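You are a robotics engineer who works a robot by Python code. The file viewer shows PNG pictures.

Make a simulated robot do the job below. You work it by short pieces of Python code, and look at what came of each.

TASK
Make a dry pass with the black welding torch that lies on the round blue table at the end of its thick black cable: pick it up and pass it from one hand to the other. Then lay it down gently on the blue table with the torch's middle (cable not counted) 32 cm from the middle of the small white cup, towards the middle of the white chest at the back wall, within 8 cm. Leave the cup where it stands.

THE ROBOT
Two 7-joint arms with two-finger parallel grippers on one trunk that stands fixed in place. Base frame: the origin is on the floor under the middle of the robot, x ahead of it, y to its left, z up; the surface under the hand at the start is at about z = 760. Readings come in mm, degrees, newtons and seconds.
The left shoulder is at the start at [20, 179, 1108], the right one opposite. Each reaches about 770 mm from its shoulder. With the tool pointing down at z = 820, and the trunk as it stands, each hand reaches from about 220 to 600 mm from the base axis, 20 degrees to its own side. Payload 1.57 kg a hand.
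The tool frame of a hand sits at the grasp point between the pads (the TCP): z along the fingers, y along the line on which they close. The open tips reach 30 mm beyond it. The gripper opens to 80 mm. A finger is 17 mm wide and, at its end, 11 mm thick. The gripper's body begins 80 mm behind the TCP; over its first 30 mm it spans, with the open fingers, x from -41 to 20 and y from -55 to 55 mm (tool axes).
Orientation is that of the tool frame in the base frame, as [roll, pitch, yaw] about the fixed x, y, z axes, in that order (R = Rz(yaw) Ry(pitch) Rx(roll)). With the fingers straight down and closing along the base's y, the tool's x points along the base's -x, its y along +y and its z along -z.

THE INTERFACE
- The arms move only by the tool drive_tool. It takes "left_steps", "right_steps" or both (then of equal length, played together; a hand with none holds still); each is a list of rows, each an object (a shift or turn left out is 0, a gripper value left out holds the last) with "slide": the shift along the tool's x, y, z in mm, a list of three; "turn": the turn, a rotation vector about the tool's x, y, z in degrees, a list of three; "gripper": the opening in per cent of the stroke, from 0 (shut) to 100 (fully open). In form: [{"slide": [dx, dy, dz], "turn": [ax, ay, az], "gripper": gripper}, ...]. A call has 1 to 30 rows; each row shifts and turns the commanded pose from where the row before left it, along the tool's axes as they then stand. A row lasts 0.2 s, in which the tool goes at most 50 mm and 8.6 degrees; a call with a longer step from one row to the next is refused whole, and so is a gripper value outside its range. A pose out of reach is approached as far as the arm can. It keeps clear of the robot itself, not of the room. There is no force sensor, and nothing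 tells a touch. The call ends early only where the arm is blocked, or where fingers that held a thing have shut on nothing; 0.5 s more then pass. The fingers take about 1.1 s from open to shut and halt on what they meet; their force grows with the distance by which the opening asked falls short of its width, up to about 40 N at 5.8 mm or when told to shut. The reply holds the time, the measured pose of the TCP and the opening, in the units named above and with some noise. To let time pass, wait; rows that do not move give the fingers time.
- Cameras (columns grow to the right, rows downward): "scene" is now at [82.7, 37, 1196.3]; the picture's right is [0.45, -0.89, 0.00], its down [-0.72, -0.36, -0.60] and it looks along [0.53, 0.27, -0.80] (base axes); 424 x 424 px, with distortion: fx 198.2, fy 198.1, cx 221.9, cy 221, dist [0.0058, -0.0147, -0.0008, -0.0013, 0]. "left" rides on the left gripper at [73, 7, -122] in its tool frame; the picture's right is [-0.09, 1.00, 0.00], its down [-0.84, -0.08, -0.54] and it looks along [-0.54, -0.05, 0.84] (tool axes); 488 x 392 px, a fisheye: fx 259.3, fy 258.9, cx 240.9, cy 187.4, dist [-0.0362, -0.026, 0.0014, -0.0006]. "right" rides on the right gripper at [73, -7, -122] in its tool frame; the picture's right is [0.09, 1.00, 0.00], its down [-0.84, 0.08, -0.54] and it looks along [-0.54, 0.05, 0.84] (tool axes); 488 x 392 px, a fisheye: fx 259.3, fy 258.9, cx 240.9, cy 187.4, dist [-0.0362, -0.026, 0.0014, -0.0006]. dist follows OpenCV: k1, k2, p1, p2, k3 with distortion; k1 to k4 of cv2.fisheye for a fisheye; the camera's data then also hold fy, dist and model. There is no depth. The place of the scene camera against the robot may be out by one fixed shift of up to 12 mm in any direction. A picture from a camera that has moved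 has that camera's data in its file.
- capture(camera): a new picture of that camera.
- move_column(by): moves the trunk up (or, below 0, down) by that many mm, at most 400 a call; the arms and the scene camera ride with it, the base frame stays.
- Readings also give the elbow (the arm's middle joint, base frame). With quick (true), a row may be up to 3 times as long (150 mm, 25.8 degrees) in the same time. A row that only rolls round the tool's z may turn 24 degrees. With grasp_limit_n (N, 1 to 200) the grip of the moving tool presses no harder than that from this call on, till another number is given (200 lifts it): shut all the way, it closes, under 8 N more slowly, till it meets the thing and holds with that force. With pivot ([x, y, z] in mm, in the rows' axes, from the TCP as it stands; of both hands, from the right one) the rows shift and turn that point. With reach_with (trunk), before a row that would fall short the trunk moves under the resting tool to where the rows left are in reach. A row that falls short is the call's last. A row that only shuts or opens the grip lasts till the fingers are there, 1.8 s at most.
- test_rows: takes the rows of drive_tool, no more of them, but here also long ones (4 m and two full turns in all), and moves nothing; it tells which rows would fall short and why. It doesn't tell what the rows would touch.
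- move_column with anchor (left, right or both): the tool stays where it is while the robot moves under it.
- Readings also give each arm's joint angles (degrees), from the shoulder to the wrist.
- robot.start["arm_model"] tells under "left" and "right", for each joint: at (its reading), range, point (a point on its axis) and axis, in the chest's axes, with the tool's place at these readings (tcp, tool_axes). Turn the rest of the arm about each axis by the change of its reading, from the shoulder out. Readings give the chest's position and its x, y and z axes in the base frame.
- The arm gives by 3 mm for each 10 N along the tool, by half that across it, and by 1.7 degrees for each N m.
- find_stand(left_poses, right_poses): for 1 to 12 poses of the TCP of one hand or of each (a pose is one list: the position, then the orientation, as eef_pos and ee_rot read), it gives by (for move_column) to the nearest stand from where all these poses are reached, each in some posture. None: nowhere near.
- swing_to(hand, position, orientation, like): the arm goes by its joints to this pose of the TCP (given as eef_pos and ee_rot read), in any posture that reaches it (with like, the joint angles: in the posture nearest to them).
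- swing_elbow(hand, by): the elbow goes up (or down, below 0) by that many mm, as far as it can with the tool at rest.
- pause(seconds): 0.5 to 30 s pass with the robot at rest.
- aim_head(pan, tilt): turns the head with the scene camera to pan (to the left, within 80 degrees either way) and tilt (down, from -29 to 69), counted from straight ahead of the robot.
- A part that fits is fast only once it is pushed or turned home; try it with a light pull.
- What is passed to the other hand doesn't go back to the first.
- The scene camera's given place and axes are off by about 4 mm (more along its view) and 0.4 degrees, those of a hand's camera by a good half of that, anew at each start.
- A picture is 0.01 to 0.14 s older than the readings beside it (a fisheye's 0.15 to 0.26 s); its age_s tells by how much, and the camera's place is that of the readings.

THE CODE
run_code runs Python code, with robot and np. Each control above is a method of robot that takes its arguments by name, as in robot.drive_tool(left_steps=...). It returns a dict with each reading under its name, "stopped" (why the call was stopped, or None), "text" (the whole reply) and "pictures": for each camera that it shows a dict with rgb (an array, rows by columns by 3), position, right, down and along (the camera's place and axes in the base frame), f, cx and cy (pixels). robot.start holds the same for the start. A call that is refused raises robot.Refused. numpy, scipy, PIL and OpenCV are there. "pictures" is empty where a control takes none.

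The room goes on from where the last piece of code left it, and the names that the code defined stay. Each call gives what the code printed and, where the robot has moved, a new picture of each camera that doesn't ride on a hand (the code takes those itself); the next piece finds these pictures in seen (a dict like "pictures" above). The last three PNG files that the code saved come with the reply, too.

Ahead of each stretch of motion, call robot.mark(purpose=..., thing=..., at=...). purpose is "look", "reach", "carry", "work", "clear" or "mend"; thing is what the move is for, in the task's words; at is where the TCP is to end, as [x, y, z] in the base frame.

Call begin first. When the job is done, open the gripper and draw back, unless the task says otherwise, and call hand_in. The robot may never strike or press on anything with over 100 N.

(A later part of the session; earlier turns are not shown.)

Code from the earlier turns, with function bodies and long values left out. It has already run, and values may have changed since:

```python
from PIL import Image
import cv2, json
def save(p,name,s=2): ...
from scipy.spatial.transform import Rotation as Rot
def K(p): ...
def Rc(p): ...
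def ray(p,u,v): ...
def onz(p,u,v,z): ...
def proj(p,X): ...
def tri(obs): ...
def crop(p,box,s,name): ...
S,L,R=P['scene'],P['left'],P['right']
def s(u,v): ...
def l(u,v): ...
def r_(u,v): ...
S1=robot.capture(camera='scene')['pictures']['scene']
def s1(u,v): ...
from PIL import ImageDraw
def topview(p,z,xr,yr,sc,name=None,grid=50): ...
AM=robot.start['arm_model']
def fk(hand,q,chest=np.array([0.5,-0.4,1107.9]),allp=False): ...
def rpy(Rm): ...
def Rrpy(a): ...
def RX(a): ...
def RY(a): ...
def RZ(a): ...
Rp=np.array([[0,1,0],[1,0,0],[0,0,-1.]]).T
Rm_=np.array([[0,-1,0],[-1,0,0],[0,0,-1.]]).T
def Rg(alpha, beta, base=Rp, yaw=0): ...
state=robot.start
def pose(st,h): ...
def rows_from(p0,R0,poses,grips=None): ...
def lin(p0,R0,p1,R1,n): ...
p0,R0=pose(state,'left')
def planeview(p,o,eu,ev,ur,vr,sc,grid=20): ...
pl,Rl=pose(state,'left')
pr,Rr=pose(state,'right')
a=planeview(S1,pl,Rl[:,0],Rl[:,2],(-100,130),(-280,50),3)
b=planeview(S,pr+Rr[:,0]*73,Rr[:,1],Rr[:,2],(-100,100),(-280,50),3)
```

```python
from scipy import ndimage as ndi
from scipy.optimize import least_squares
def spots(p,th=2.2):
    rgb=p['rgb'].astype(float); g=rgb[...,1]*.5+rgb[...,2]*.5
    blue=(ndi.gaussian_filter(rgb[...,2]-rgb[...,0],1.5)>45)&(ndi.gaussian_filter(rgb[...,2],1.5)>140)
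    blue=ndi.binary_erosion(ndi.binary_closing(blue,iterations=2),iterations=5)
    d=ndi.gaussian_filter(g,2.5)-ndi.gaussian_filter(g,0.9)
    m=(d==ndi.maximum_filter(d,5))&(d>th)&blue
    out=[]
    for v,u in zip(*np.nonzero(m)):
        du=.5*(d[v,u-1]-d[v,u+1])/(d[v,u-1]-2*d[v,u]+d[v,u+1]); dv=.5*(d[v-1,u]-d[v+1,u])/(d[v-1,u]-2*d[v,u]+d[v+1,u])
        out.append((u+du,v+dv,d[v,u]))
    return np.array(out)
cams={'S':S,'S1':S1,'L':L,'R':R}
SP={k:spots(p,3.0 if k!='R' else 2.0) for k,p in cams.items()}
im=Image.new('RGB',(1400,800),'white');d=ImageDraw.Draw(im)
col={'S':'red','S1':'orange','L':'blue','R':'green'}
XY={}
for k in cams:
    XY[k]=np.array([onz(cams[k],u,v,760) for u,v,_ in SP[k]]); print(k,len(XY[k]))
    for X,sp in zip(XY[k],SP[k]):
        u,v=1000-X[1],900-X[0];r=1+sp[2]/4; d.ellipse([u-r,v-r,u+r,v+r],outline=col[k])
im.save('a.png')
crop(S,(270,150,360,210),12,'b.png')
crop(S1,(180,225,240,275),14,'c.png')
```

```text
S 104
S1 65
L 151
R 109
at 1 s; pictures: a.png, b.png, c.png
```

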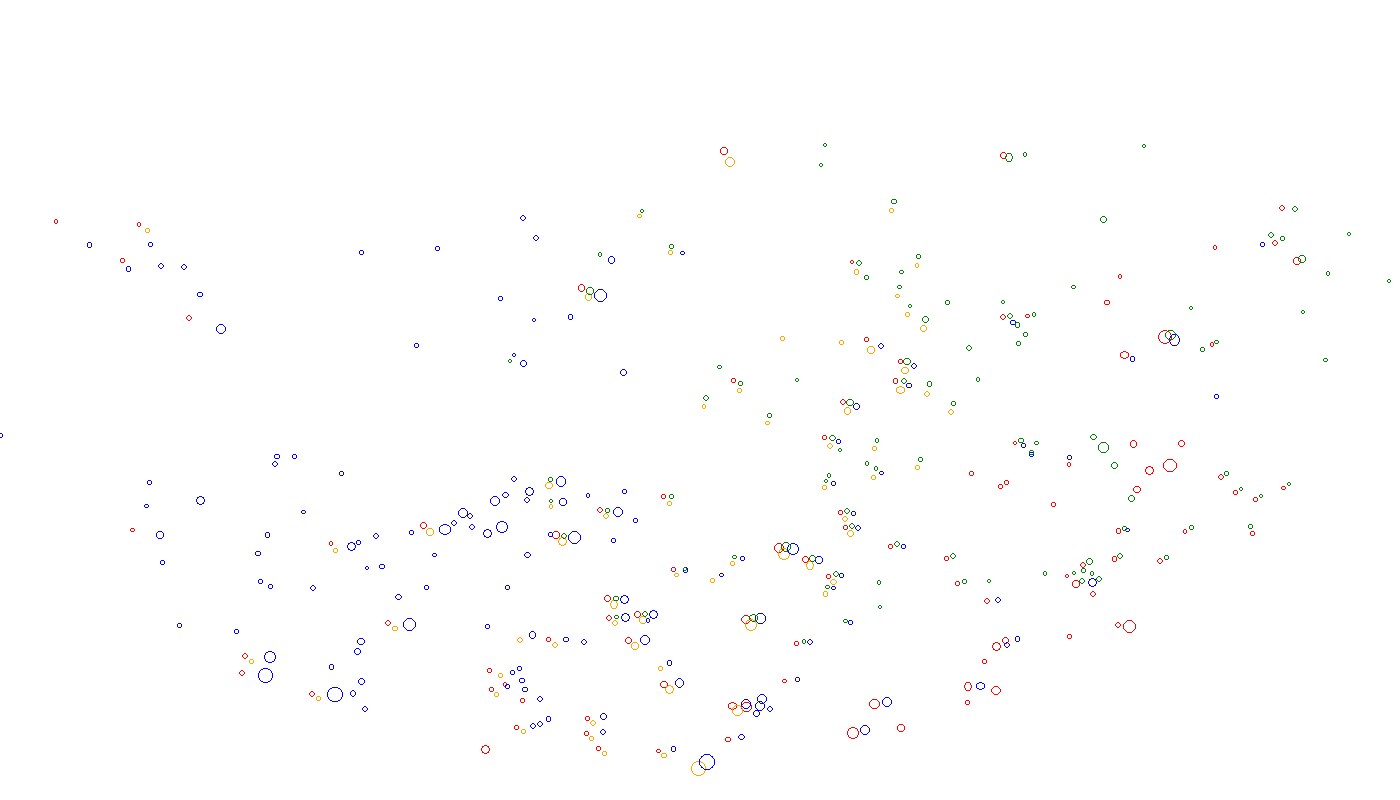

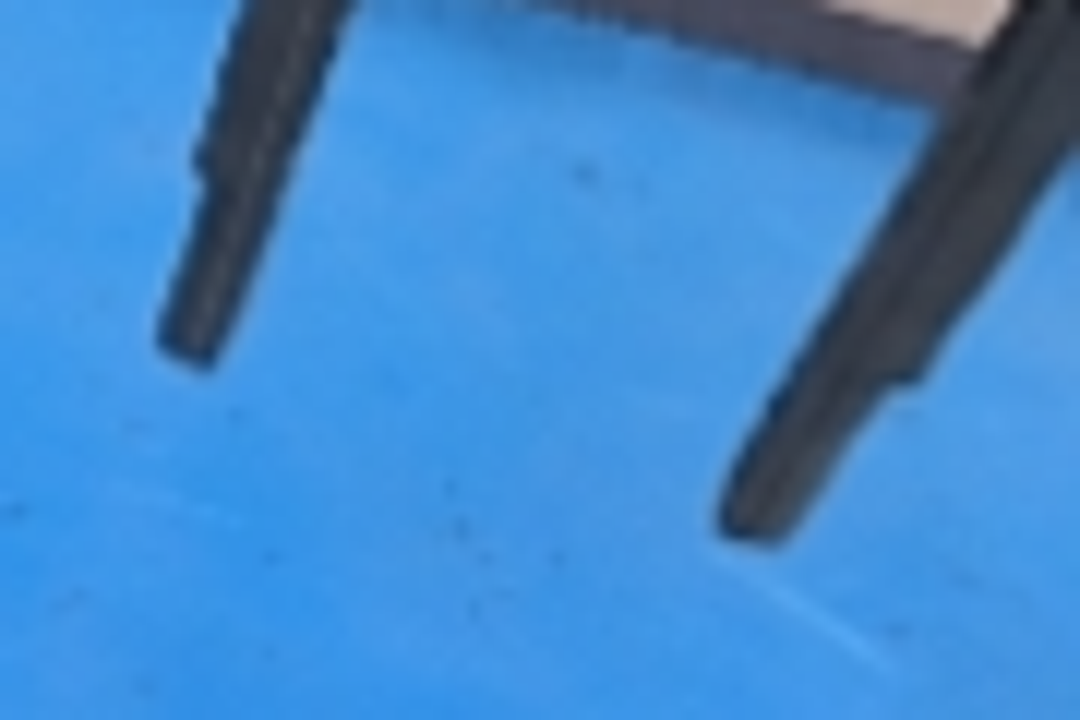

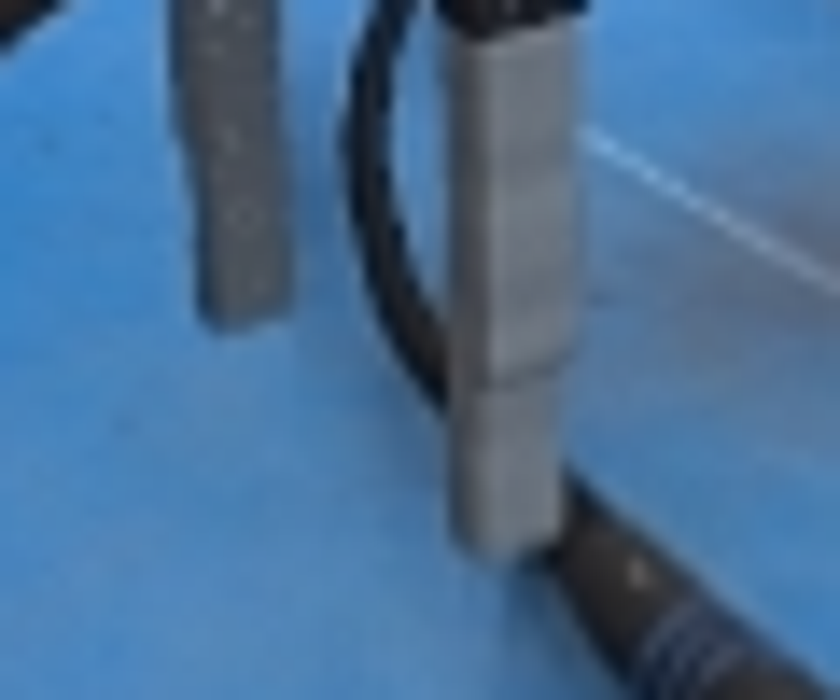

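```python
kind={'S':'s','S1':'s','L':'l','R':'r'}
prior=np.array([7,7,7, 2.5,2.5,4, .3,.3,.3, 1.5,1.5,2.3,.17,.17,.17, 1.5,1.5,2.3,.17,.17,.17, 8.])
def corr(p,k,x=None):
    if x is None: x=XC
    q=dict(p); R0=Rc(p); U,_,Vt=np.linalg.svd(R0); R0=U@Vt
    o={'s':3,'l':9,'r':15}[k]
    q['position']=np.array(p['position'])+R0@x[o:o+3]+(x[:3] if k=='s' else 0)
    R1=R0@Rot.from_rotvec(x[o+3:o+6],degrees=True).as_matrix()
    q['right'],q['down'],q['along']=R1.T
    return q
def rays(p,uv):
    pt=np.array(uv,float)[:,:2].reshape(-1,1,2).copy()
    n=(cv2.fisheye.undistortPoints if p['model']=='fisheye' else cv2.undistortPoints)(pt,K(p),np.array(p['dist']))[:,0]
    d=np.c_[n,np.ones(len(n))]@Rc(p).T; return d/np.linalg.norm(d,axis=1)[:,None]
def onzs(p,uv,z):
    d=rays(p,uv);o=p['position'];return o+d*((z-o[2])/d[:,2])[:,None]
known=[('S',pr+Rr@[7,44.5,30],(285.1,179.9)),('S',pr+Rr@[7,-44.5,30],(332.2,194.9)),('S1',pl+Rl@[0,-49,30],(217.4,264.1)),('S1',pl+Rl@[0,40,30],(197.6,247.7))]
from scipy.spatial import cKDTree
import itertools
def match(x,tol,off=None):
    W={k:onzs(corr(cams[k],kind[k],x),SP[k],760+x[21])[:,:2]+(off[k] if off else 0) for k in cams}
    M=[]
    for a,b in itertools.combinations(cams,2):
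        d,j=cKDTree(W[b]).query(W[a]); d2,j2=cKDTree(W[a]).query(W[b])
        i=np.nonzero((d<tol)&(j2[j]==np.arange(len(j))))[0]
        if len(i): M.append((a,b,i,j[i]))
    return M
def res(x,M):
    C={k:corr(cams[k],kind[k],x) for k in cams}
    W={k:onzs(C[k],SP[k],760+x[21])[:,:2] for k in cams}
    o=[((W[a][i]-W[b][j])/1.0).ravel() for a,b,i,j in M]
    o+=[(proj(C[k],X)[0]-uv)/0.7 for k,X,uv in known]
    return np.concatenate(o+[x/prior])
XC=np.zeros(22)
M=match(XC,6,{'S':np.array([0,-7]),'S1':np.array([7,-2]),'R':np.zeros(2),'L':np.array([1,8])})
for tol in (4,3,2.5,2.5):
    f=least_squares(res,XC,args=(M,),loss='soft_l1');XC=f.x; print(sum(len(m[2]) for m in M),np.std(f.fun)); M=match(XC,tol)
np.set_printoptions(precision=2)
print(XC); print(np.sqrt(np.diag(np.linalg.inv(f.jac.T@f.jac)))); print(f.fun[-30:-22])
np.set_printoptions(precision=1)
ims=[topview(corr(cams[k],kind[k]),780+XC[21],(400,580),(280,800),2.5,grid=20) for k in ('L','S','S1')]
Image.fromarray((255*(np.vstack([np.array(i) for i in ims])/255.)**.7).astype(np.uint8)).save('a.png')
```

```text
229 0.825772270533374
247 0.7297662625882573
240 0.623680936614331
237 0.5921875350889927
[ 4.49 -0.9   1.59  5.72  1.59  5.71 -0.61  0.08 -0.04 -0.58  0.64  1.14
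 -0.   -0.03  0.01  0.59 -2.88  1.18  0.22 -0.23  0.06  3.21]
[2.68 2.86 3.11 3.26 2.36 1.89 0.06 0.05 0.04 1.53 0.95 1.5  0.06 0.06
 0.04 1.27 1.05 1.57 0.07 0.06 0.04 1.83]
[ 2.    0.21 -1.25 -0.58 -1.17  0.28  0.79  1.06]
at 1 s; pictures: a.png
```

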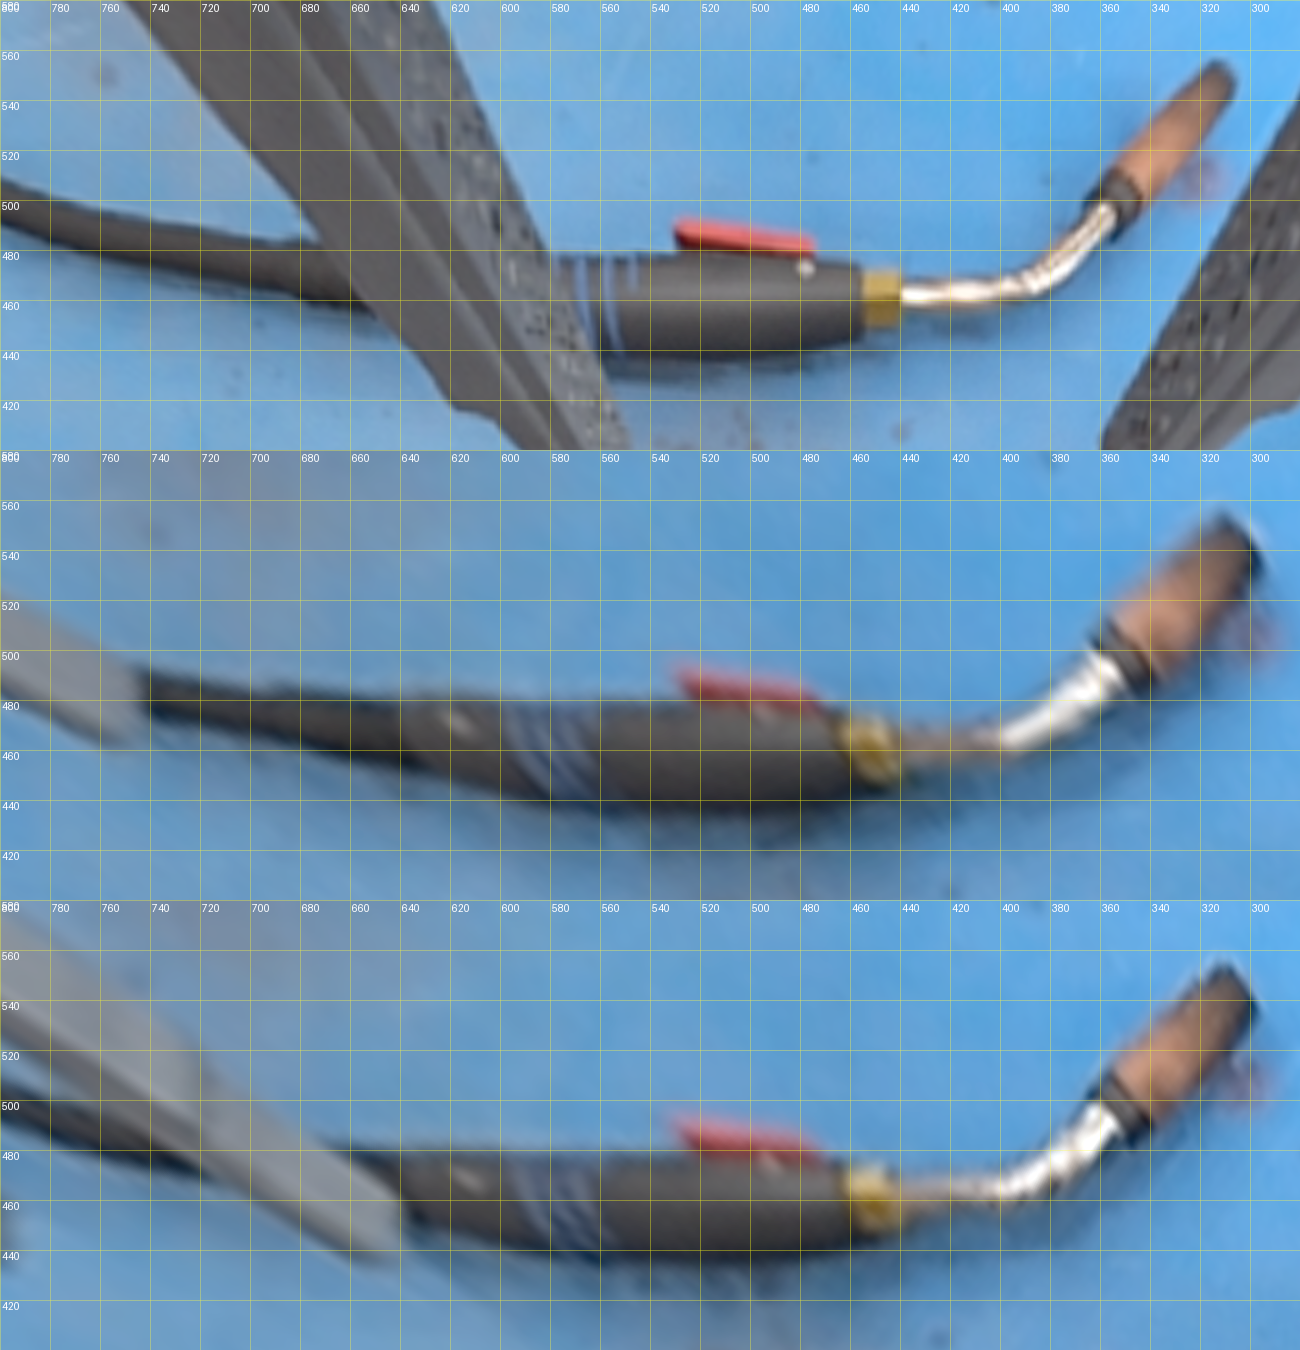

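```python
dz=np.array([0,0,65.])
def grasp(pt,Rr,e): return np.array(pt,float)-Rr[:,2]*(30-e),Rr
gl=grasp([461,595,782],Rg(7,12),10)
sh=np.array([-20,-290,100.])
for aR,yR in [(45,558),(40,556),(35,555),(50,560)]:
    gr=grasp([458,yR,782],Rg(aR,0,Rm_),14)
    pre=(gl[0]-gl[1][:,2]*70+dz,gl[1])
    lp=lin(pl,Rl,*pre,6)+[(gl[0]+dz,gl[1]),(gl[0]+dz+[0,-15,60],gl[1]),(gl[0]+dz+sh,gl[1])]
    n=len(lp)
    rp=[(pr,Rrpy(state['right_ee_rot']))]*n
    rpre=(gr[0]+dz+sh-gr[1][:,2]*70,gr[1])
    rp+=lin(*rp[0],*rpre,6)+lin(*rpre,gr[0]+dz+sh,gr[1],4)
    lp+=[lp[-1]]*10
    lp+=[(lp[-1][0]-gl[1][:,2]*60,gl[1]),(lp[-1][0]-gl[1][:,2]*80+[0,100,0],gl[1])]; rp+=[rp[-1]]*2
    lp+=[lp[-1]]; rp+=[(rp[-1][0]-[0,0,100],gr[1])]
    g=[70]*6+[44]*13+[70]*3
    r=robot.test_rows(left_steps=rows_from(pl,Rl,lp,g),right_steps=rows_from(*rp[0],rp,[80]*18+[50]*4))
    print(aR,r['text'])
```

```text
45 every row is in reach
40 every row is in reach
35 every row is in reach
50 every row is in reach
at 1 s; pictures: scene
```

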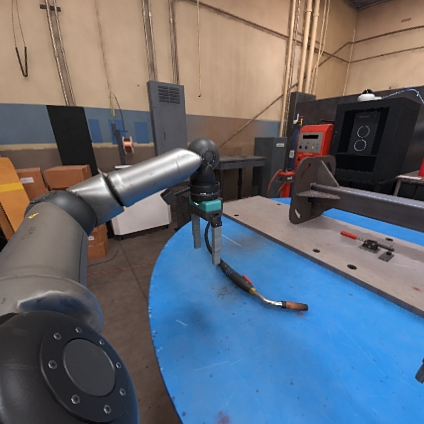

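```python
def ease(n):
    t=np.arange(1,n+1)/n; return 0.5*t+0.5*(0.5-0.5*np.cos(np.pi*t))
def path(p0,R0,p1,R1,n,via=None):
    rv=Rot.from_matrix(R0.T@R1).as_rotvec(); out=[]
    C=[np.array(p0)]+[np.array(v,float) for v in (via or [])]+[np.array(p1)]
    for t in ease(n):
        c=list(C)
        while len(c)>1: c=[a*(1-t)+b*t for a,b in zip(c,c[1:])]
        out.append((c[0],R0@Rot.from_rotvec(rv*t).as_matrix()))
    return out
def brief(r):
    print('stopped:',r['stopped'],'t',r['t'])
    for h in ('left','right'): print(h,r[h+'_eef_pos'],r[h+'_ee_rot'],r[h+'_finger_gap'],r[h+'_joint angles'],r[h+'_elbow'])
    print(r['chest position'])
gl=grasp([461,595,782],Rg(7,12),10)
robot.mark(purpose='reach',thing='black welding torch',at=[float(v) for v in gl[0]])
st=robot.move_column(by=-65); brief(st)
cl=pose(st,'left')
pre=(gl[0]-gl[1][:,2]*65,gl[1])
rows=rows_from(*cl,path(*cl,*pre,15,via=[[400,555,925]]),[None]*8+[75]*7)
t=robot.test_rows(left_steps=rows); print(t['text'])
if 'every row' in t['text']:
    st=robot.drive_tool(left_steps=rows); brief(st); cl=pre
    print(pre[0],rpy(pre[1]), st['pictures'].keys())
    L2=robot.capture(camera='left')['pictures']['left']; save(L2,'a.png',2)
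    S2=robot.capture(camera='scene')['pictures']['scene']; save(S2,'b.png',3)
    R2=robot.capture(camera='right')['pictures']['right']
```

```text
stopped: None t 2.7
left [298.3, 461.5, 938.8] [180.0, 0.1, -179.8] 79.9 [31.3, 91.7, -12.3, 98.4, 94.4, -108.6, 8.6] [42.2, 468.2, 1060.6]
right [431.1, 8.9, 879.3] [180.0, 0.1, 179.9] 79.6 [77.0, 10.9, -62.2, 83.9, 73.3, -113.0, 66.3] [304.4, -208.0, 990.6]
[-0.3, 0.4, 1043.7]
every row is in reach
stopped: None t 6.2
left [441.8, 585.1, 864.6] [167.8, -6.9, 91.4] 60.1 [68.8, 62.5, -39.0, 47.0, 58.7, -91.6, -113.6] [166.1, 430.4, 1008.1]
right [432.0, 8.8, 878.2] [180.0, 0.0, 179.9] 79.6 [77.0, 10.9, -62.2, 83.9, 73.3, -113.0, 66.3] [304.4, -208.0, 990.6]
[-0.6, 0.4, 1042.6]
[443.5 584.6 864.5] [167.9  -6.8  91.5] dict_keys([])
at 6 s; pictures: scene, a.png, b.png
```

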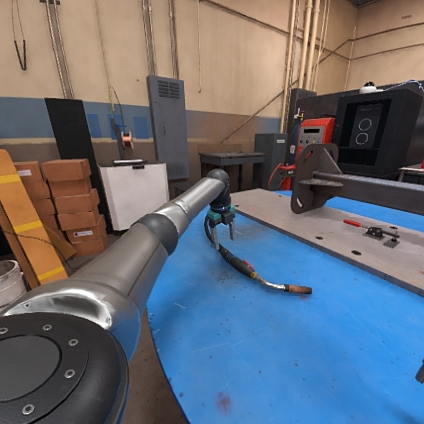

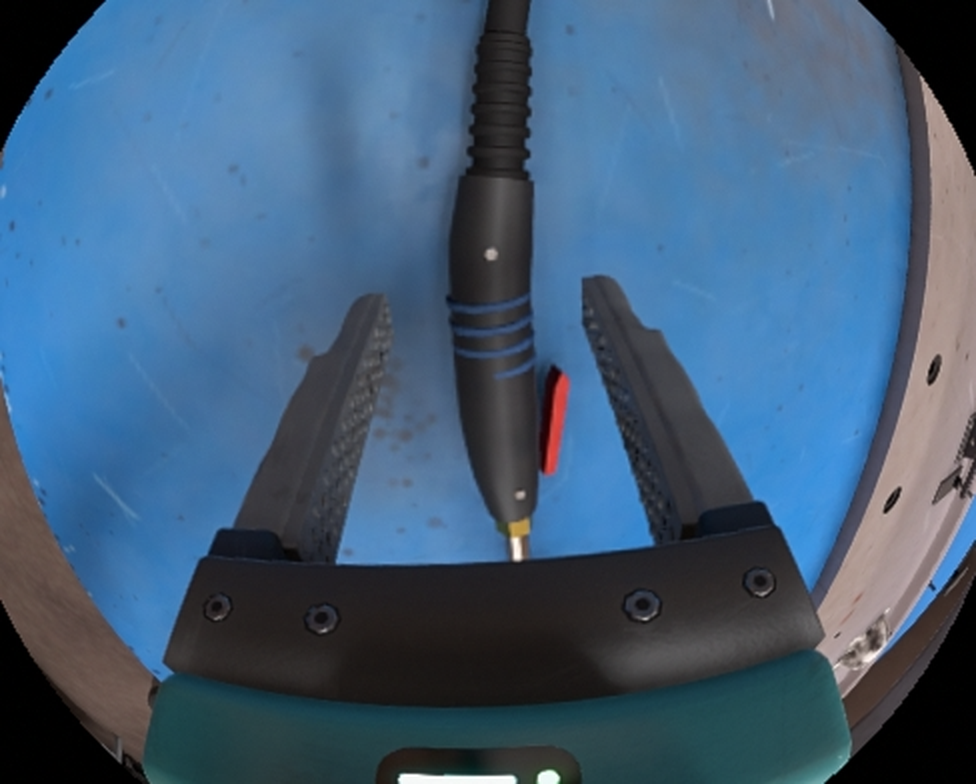

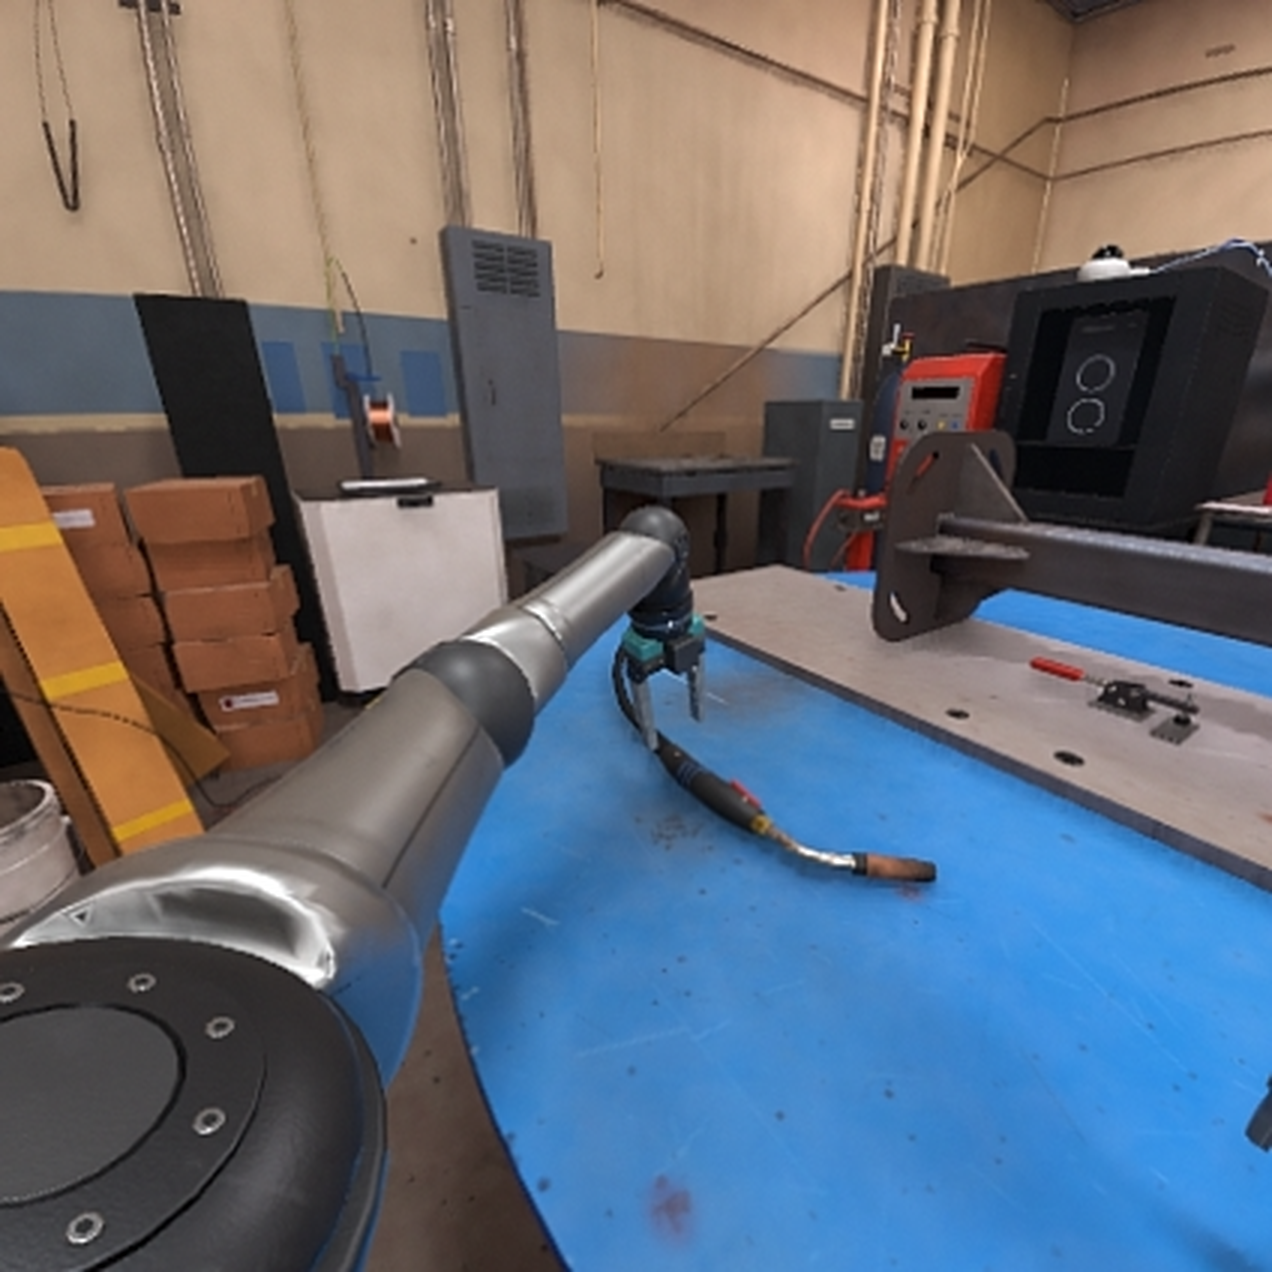

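```python
cams.update(L2=L2,S2=S2,R2=R2); kind.update(L2='l',S2='s',R2='r')
for k in ('L2','S2','R2'): SP[k]=spots(cams[k],3.0 if k!='R2' else 2.0)
keys=list(cams)
def CC(x):
    C={k:corr(cams[k],kind[k],x) for k in keys}
    for i,k in enumerate(keys):
        C[k]['position']=C[k]['position']+x[22+6*i:25+6*i]
        C[k]['right'],C[k]['down'],C[k]['along']=(Rot.from_rotvec(x[25+6*i:28+6*i],degrees=True).as_matrix()@Rc(C[k])).T
    return C
def match2(x,tol):
    C=CC(x);W={k:onzs(C[k],SP[k],760+x[21])[:,:2] for k in keys};M=[]
    for a,b in itertools.combinations(keys,2):
        d,j=cKDTree(W[b]).query(W[a]); d2,j2=cKDTree(W[a]).query(W[b])
        i=np.nonzero((d<tol)&(j2[j]==np.arange(len(j))))[0]
        if len(i): M.append((a,b,i,j[i]))
    return M
def res2(x,M):
    C=CC(x);W={k:onzs(C[k],SP[k],760+x[21])[:,:2] for k in keys}
    o=[((W[a][i]-W[b][j])/1.0).ravel() for a,b,i,j in M]
    o+=[(proj(C[k],X)[0]-uv)/0.7 for k,X,uv in known]
    return np.concatenate(o+[x/np.r_[prior,np.tile([.6,.6,.6,.08,.08,.08],len(keys))]])
X2=np.r_[XC,np.zeros(6*len(keys))]
for tol in (5,3,2.5,2.5):
    M=match2(X2,tol); f=least_squares(res2,X2,args=(M,),loss='soft_l1');X2=f.x; print(sum(len(m[2]) for m in M),np.std(f.fun))
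XC=X2[:22];C=CC(X2)
print(np.round(X2,2).tolist()); print(np.sqrt(np.diag(np.linalg.inv(f.jac.T@f.jac)))[:22])
def o2(k,u,v,s_=2): return (C[k],(u+.5)/s_-.5,(v+.5)/s_-.5)
print('front screw',tri([o2('L2',520,495),o2('L',524,400.5)]))
print('rear screw',tri([o2('L2',490.5,254),(C['S'],60+427/7-.5,50+695/7-.5),(C['S1'],190+321/9-.5,200+593/9-.5)]))
print('brass',tri([o2('L2',514,525),o2('L',486,391),o2('S',474,497,3),o2('S1',758,872,3),o2('R',948,342)]))
print('tip',tri([o2('L',351,477),o2('S',634,492,3),o2('S1',924,922,3),o2('R',823,413)]))
print('cup rim',tri([o2('S',1053,713,3),o2('R',243,208)]))
for uv in [(362,718),(502,686)]: print('foot',onz(*o2('S1',*uv,3),0))
for uv in [(298,500),(322,502),(497,489),(340,688)]:
    c,u,v=o2('S2',*uv,3); d=ray(c,u,v); print(uv,c['position']+d*(2760-c['position'][1])/d[1])
ims=[topview(C[k],781+XC[21],(410,520),(420,740),4,grid=20) for k in ('L2','L','S2')]
Image.fromarray((255*(np.vstack([np.array(i) for i in ims])/255.)**.7).astype(np.uint8)).save('a.png')
```

```text
636 0.7426378693346305
659 0.5947909988678832
669 0.5629483073172276
667 0.5548945799236725
[5.46, -1.91, 1.41, 5.43, 1.2, 7.14, -0.64, 0.1, -0.07, -0.06, 2.15, 2.02, -0.01, -0.02, -0.09, -0.26, -0.84, 4.26, 0.22, -0.2, 0.03, 1.22, 0.01, -0.38, 0.2, 0.04, -0.02, 0.02, 0.02, -0.01, -0.28, -0.01, 0.0, -0.01, 0.15, 0.28, -1.3, 0.04, -0.02, -0.06, -0.76, 0.04, 0.3, -0.02, 0.01, -0.01, -0.52, -0.15, 0.8, 0.01, 0.04, 0.15, -0.0, 0.38, 0.07, -0.05, 0.01, -0.03, 0.68, -0.08, -0.67, -0.01, 0.02, -0.01]
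[2.8 3.  3.1 3.4 2.3 2.2 0.1 0.1 0.1 0.8 1.  1.6 0.1 0.1 0.1 1.2 1.  1.6
 0.1 0.1 0.1 1.3]
front screw (array([463.2, 478.1, 798.4]), [0.12901133280483515, 0.1290113328048241])
rear screw (array([458.9, 595.6, 797.4]), [0.15243182376425737, 0.7810368312783199, 0.6308396573766529])
brass (array([461.6, 447.5, 783.4]), [1.8576695190429464, 1.481024207996304, 1.1683988784866035, 0.2896643054832172, 1.184033749583497])
tip (array([558.2, 308.7, 772.2]), [1.7135413722704498, 1.0301173341732324, 2.263239594619913, 2.4155646757060256])
cup rim (array([ 426.2, -118.6,  815.9]), [1.3498111396011783, 1.3498111396011623])
foot [ 328.4 2781.     0. ]
foot [ 960.7 2753.3    0. ]
(298, 500) [ 275.2 2760.   881.1]
(322, 502) [ 352.8 2760.   868. ]
(497, 489) [1043.6 2760.   873.2]
(340, 688) [ 270.1 2760.   104.6]
at 6 s; pictures: a.png
```

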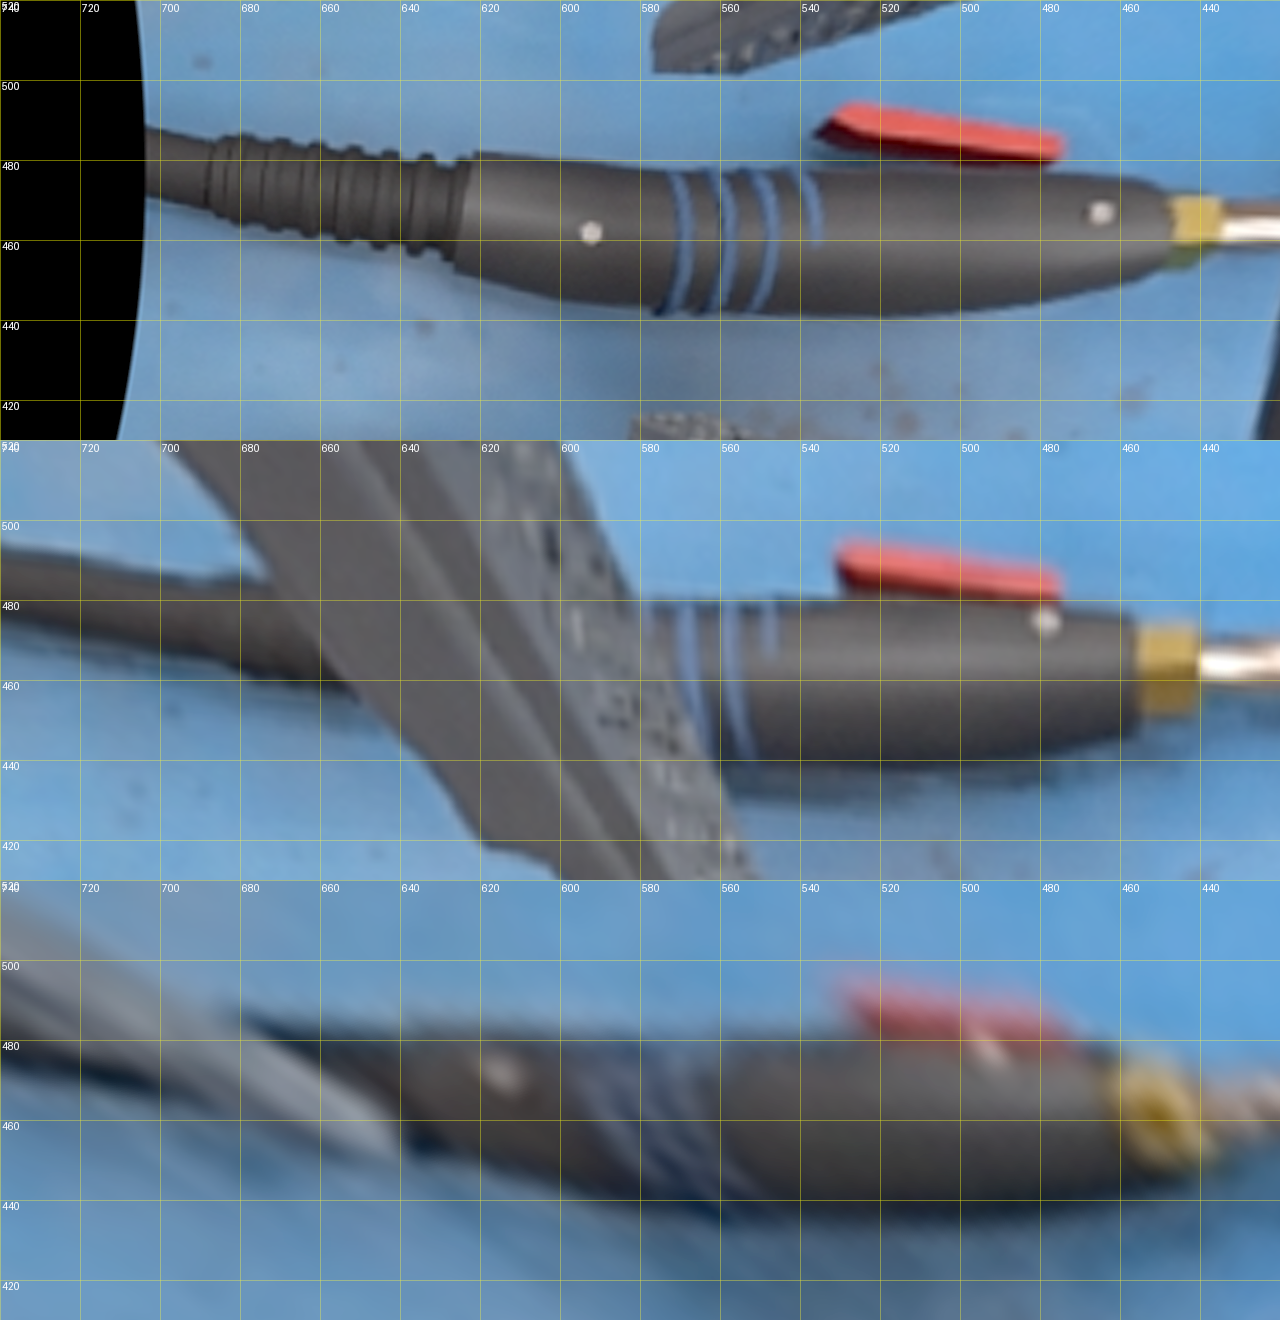

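```python
cl=(np.array([441.8,584.9,865.0]),pre[1])
gl=grasp([462,594,780],Rg(8,11.5,yaw=-4),9)
rows=rows_from(*cl,path(*cl,*gl,7),[62]*7)
t=robot.test_rows(left_steps=rows); print(t['text'],gl[0],rpy(gl[1]))
if 'every row' in t['text']:
    robot.mark(purpose='reach',thing='black welding torch',at=[float(v) for v in gl[0]])
    st=robot.drive_tool(left_steps=rows); brief(st); cl=gl
    L3=robot.capture(camera='left')['pictures']['left']; save(L3,'a.png',2)
    if st['stopped'] is None and np.linalg.norm(np.array(st['left_eef_pos'])-gl[0])<3.5:
        st=robot.drive_tool(left_steps=[{'gripper':0}]); brief(st)
        L4=robot.capture(camera='left')['pictures']['left']; save(L4,'b.png',2)
    S4=robot.capture(camera='scene')['pictures']['scene']; crop(S4,(190,190,330,310),8,'c.png')
```

```text
every row is in reach [457.7 591.4 800.4] [168.4  -7.8  87.6]
stopped: None t 8.0
left [457.9, 590.5, 798.6] [168.3, -7.7, 87.6] 50.0 [67.2, 55.9, -40.0, 33.3, 57.1, -81.4, -122.8] [192.4, 410.4, 993.8]
right [432.1, 8.8, 878.2] [180.0, 0.0, 179.9] 79.6 [77.0, 10.9, -62.2, 83.9, 73.3, -113.0, 66.3] [304.4, -208.0, 990.6]
[-0.5, 0.4, 1042.6]
stopped: None t 8.8
left [458.1, 590.3, 798.7] [168.3, -7.7, 87.6] 38.4 [67.2, 55.9, -40.0, 33.4, 57.1, -81.4, -122.8] [192.4, 410.4, 993.8]
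right [432.1, 8.8, 878.2] [180.0, 0.0, 179.9] 79.6 [77.0, 10.9, -62.2, 83.8, 73.3, -113.0, 66.3] [304.4, -208.0, 990.6]
[-0.5, 0.4, 1042.6]
at 9 s; pictures: scene, a.png, b.png, c.png
```

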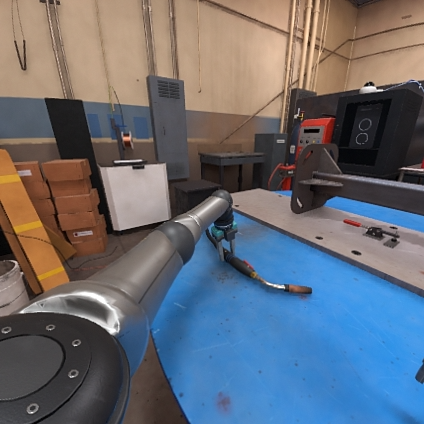

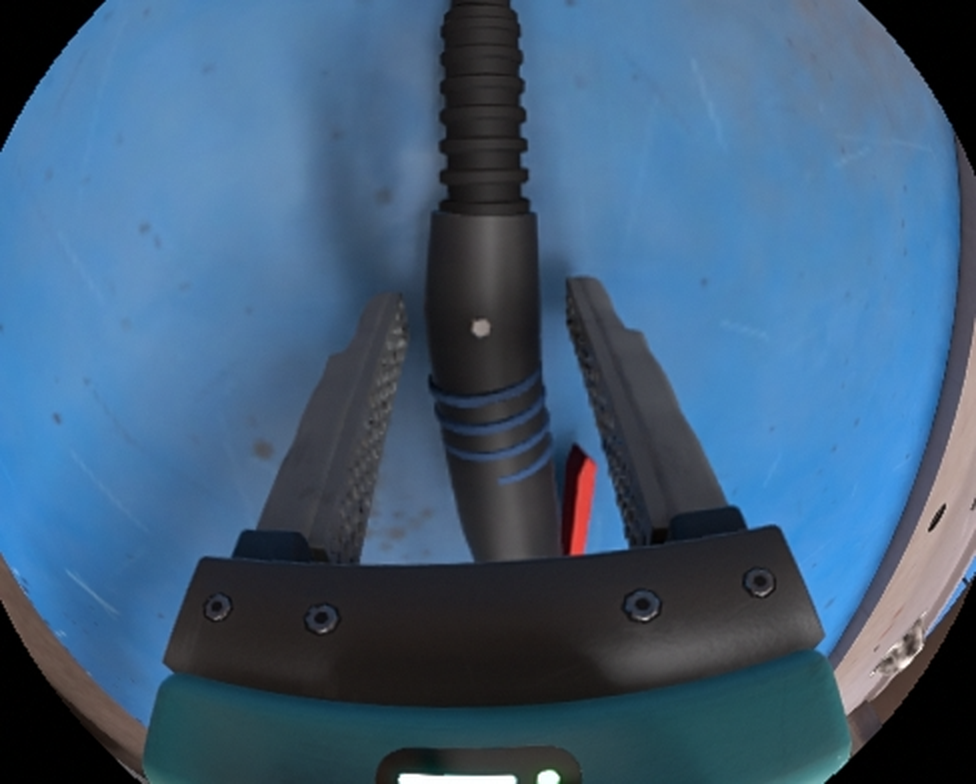

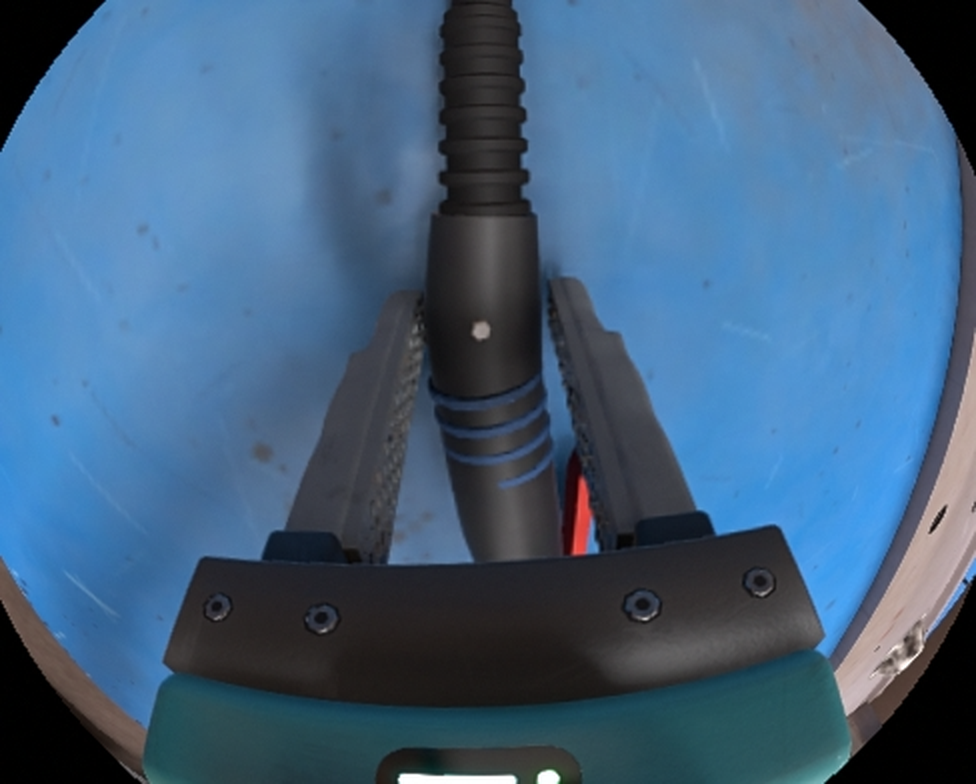

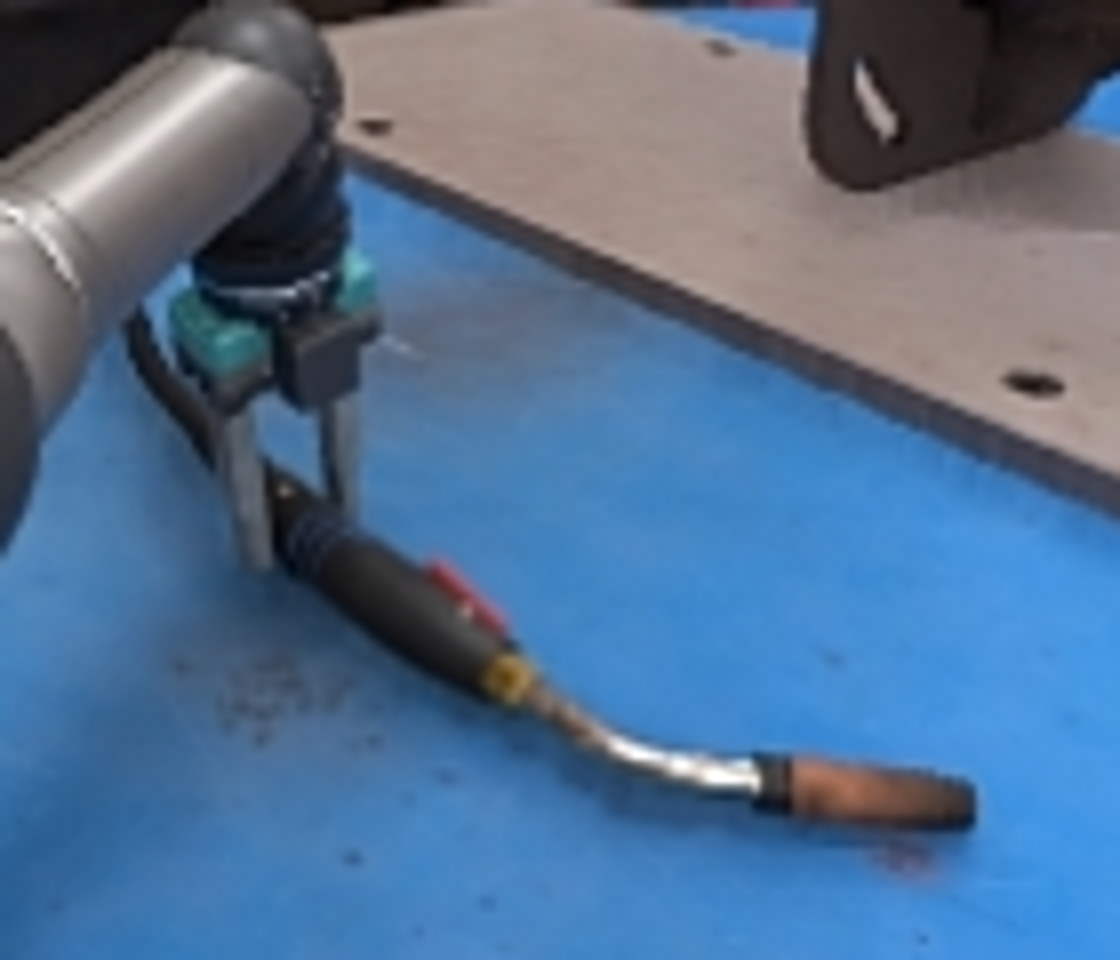

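```python
r=robot.capture(camera='left'); L4=r['pictures']['left']; save(L4,'a.png',2); print(r.get('left_finger_gap'))
st_g=st
sh=np.array([-18,-280,95.])
robot.mark(purpose='carry',thing='black welding torch',at=[float(v) for v in gl[0]+sh])
up=(gl[0]+[-3,-18,55],gl[1])
rows=rows_from(*cl,path(*cl,*up,7,via=[gl[0]+[0,0,35]]))
st=robot.drive_tool(left_steps=rows); brief(st); cl=up
import time; time.sleep(0.5)
L5=robot.capture(camera='left')['pictures']['left']; save(L5,'b.png',2)
S5=robot.capture(camera='scene')['pictures']['scene']; crop(S5,(190,190,330,310),8,'c.png')
```

```text
None
stopped: None t 10.5
left [456.9, 572.3, 852.7] [168.7, -7.9, 87.5] 38.5 [68.7, 59.6, -39.2, 45.8, 57.0, -90.7, -116.2] [180.7, 419.0, 1003.1]
right [432.5, 9.2, 878.0] [180.0, 0.0, 179.9] 79.6 [77.0, 10.9, -62.2, 83.8, 73.3, -113.0, 66.3] [304.4, -208.0, 990.6]
[1.0, 0.3, 1042.0]
at 11 s; pictures: scene, a.png, b.png, c.png
```

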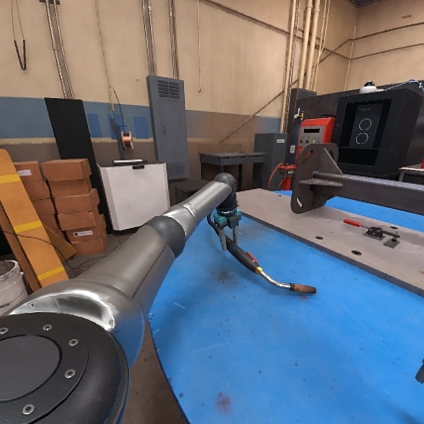

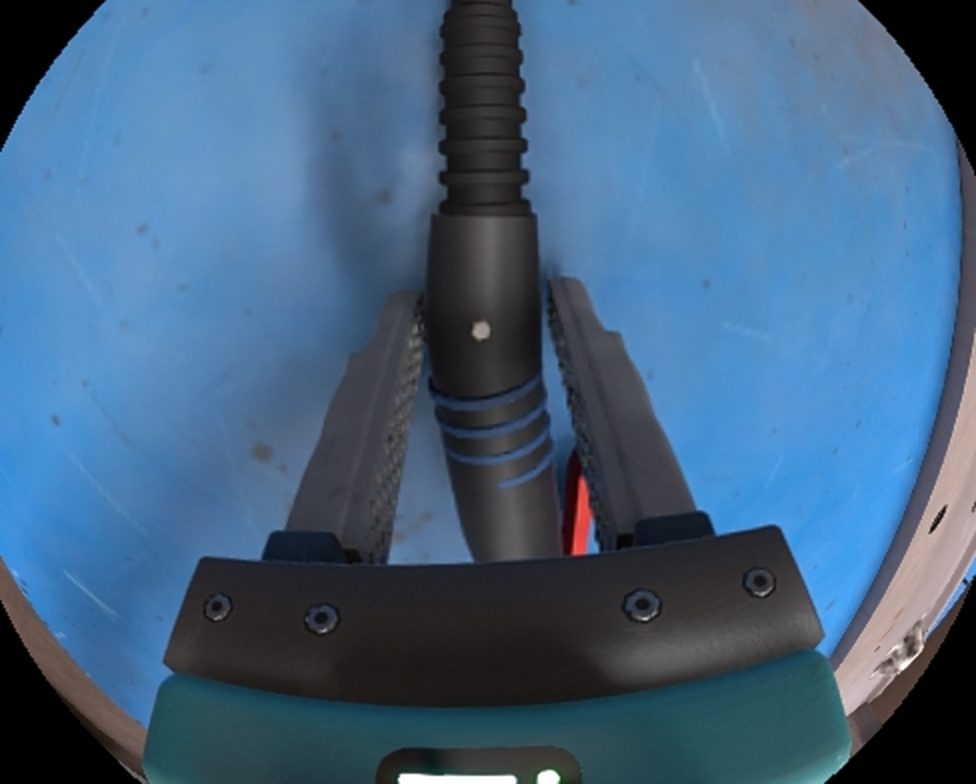

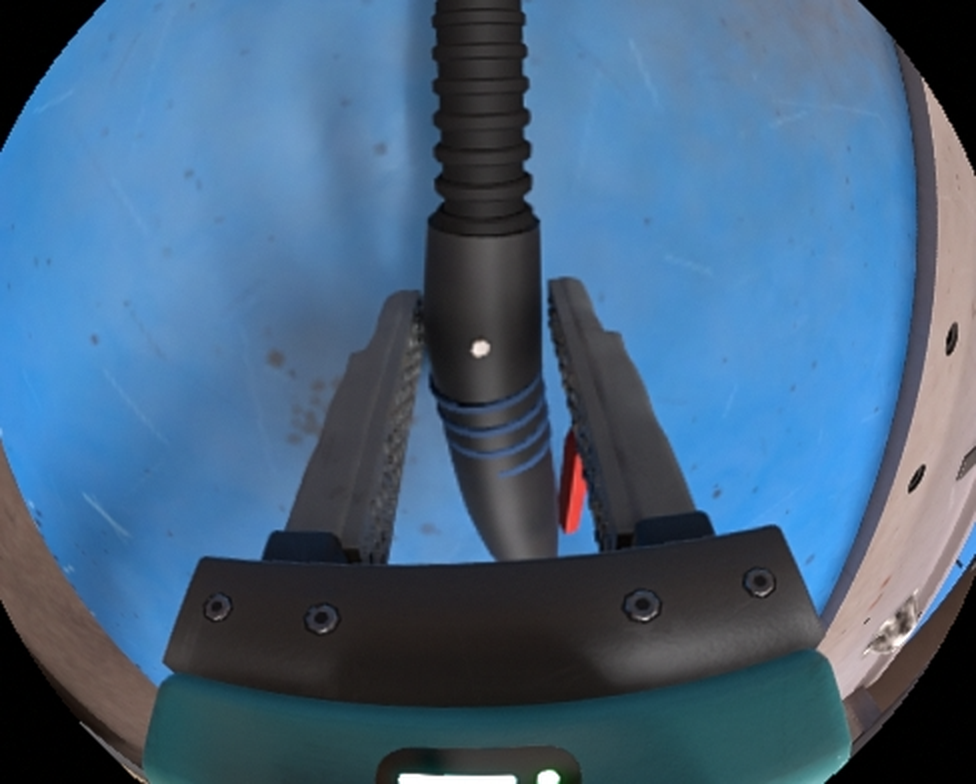

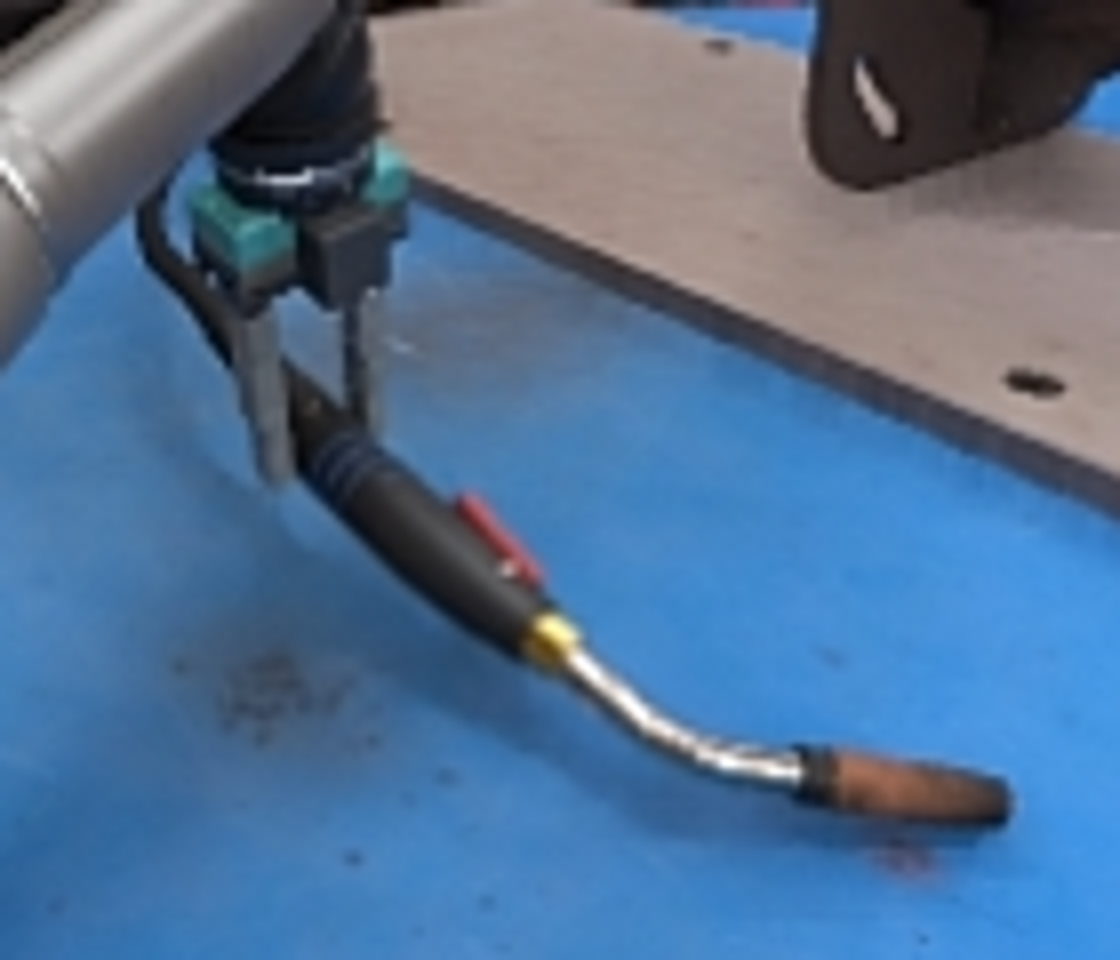

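```python
R5=robot.capture(camera='right')['pictures']['right']
L5b=robot.capture(camera='left')['pictures']['left']
S5b=robot.capture(camera='scene')['pictures']['scene']
def side(ims,name): 
    h=max(i.height for i in ims); o=Image.new('RGB',(sum(i.width for i in ims),h));x=0
    for i in ims: o.paste(i,(x,0));x+=i.width
    o.save(name)
def cr(p,box,s,g=1):
    im=Image.fromarray((255*(p['rgb']/255.)**g).astype(np.uint8)).crop(box); return im.resize((im.width*s,im.height*s),Image.BICUBIC)
side([cr(R2,(408,150,488,270),8),cr(R5,(408,150,488,270),8)],'a.png')
side([cr(S5,(240,240,320,310),8),cr(S5b,(240,240,320,310),8)],'b.png')
save(R5,'c.png',2)
```

```text
at 11 s; pictures: a.png, b.png, c.png
```

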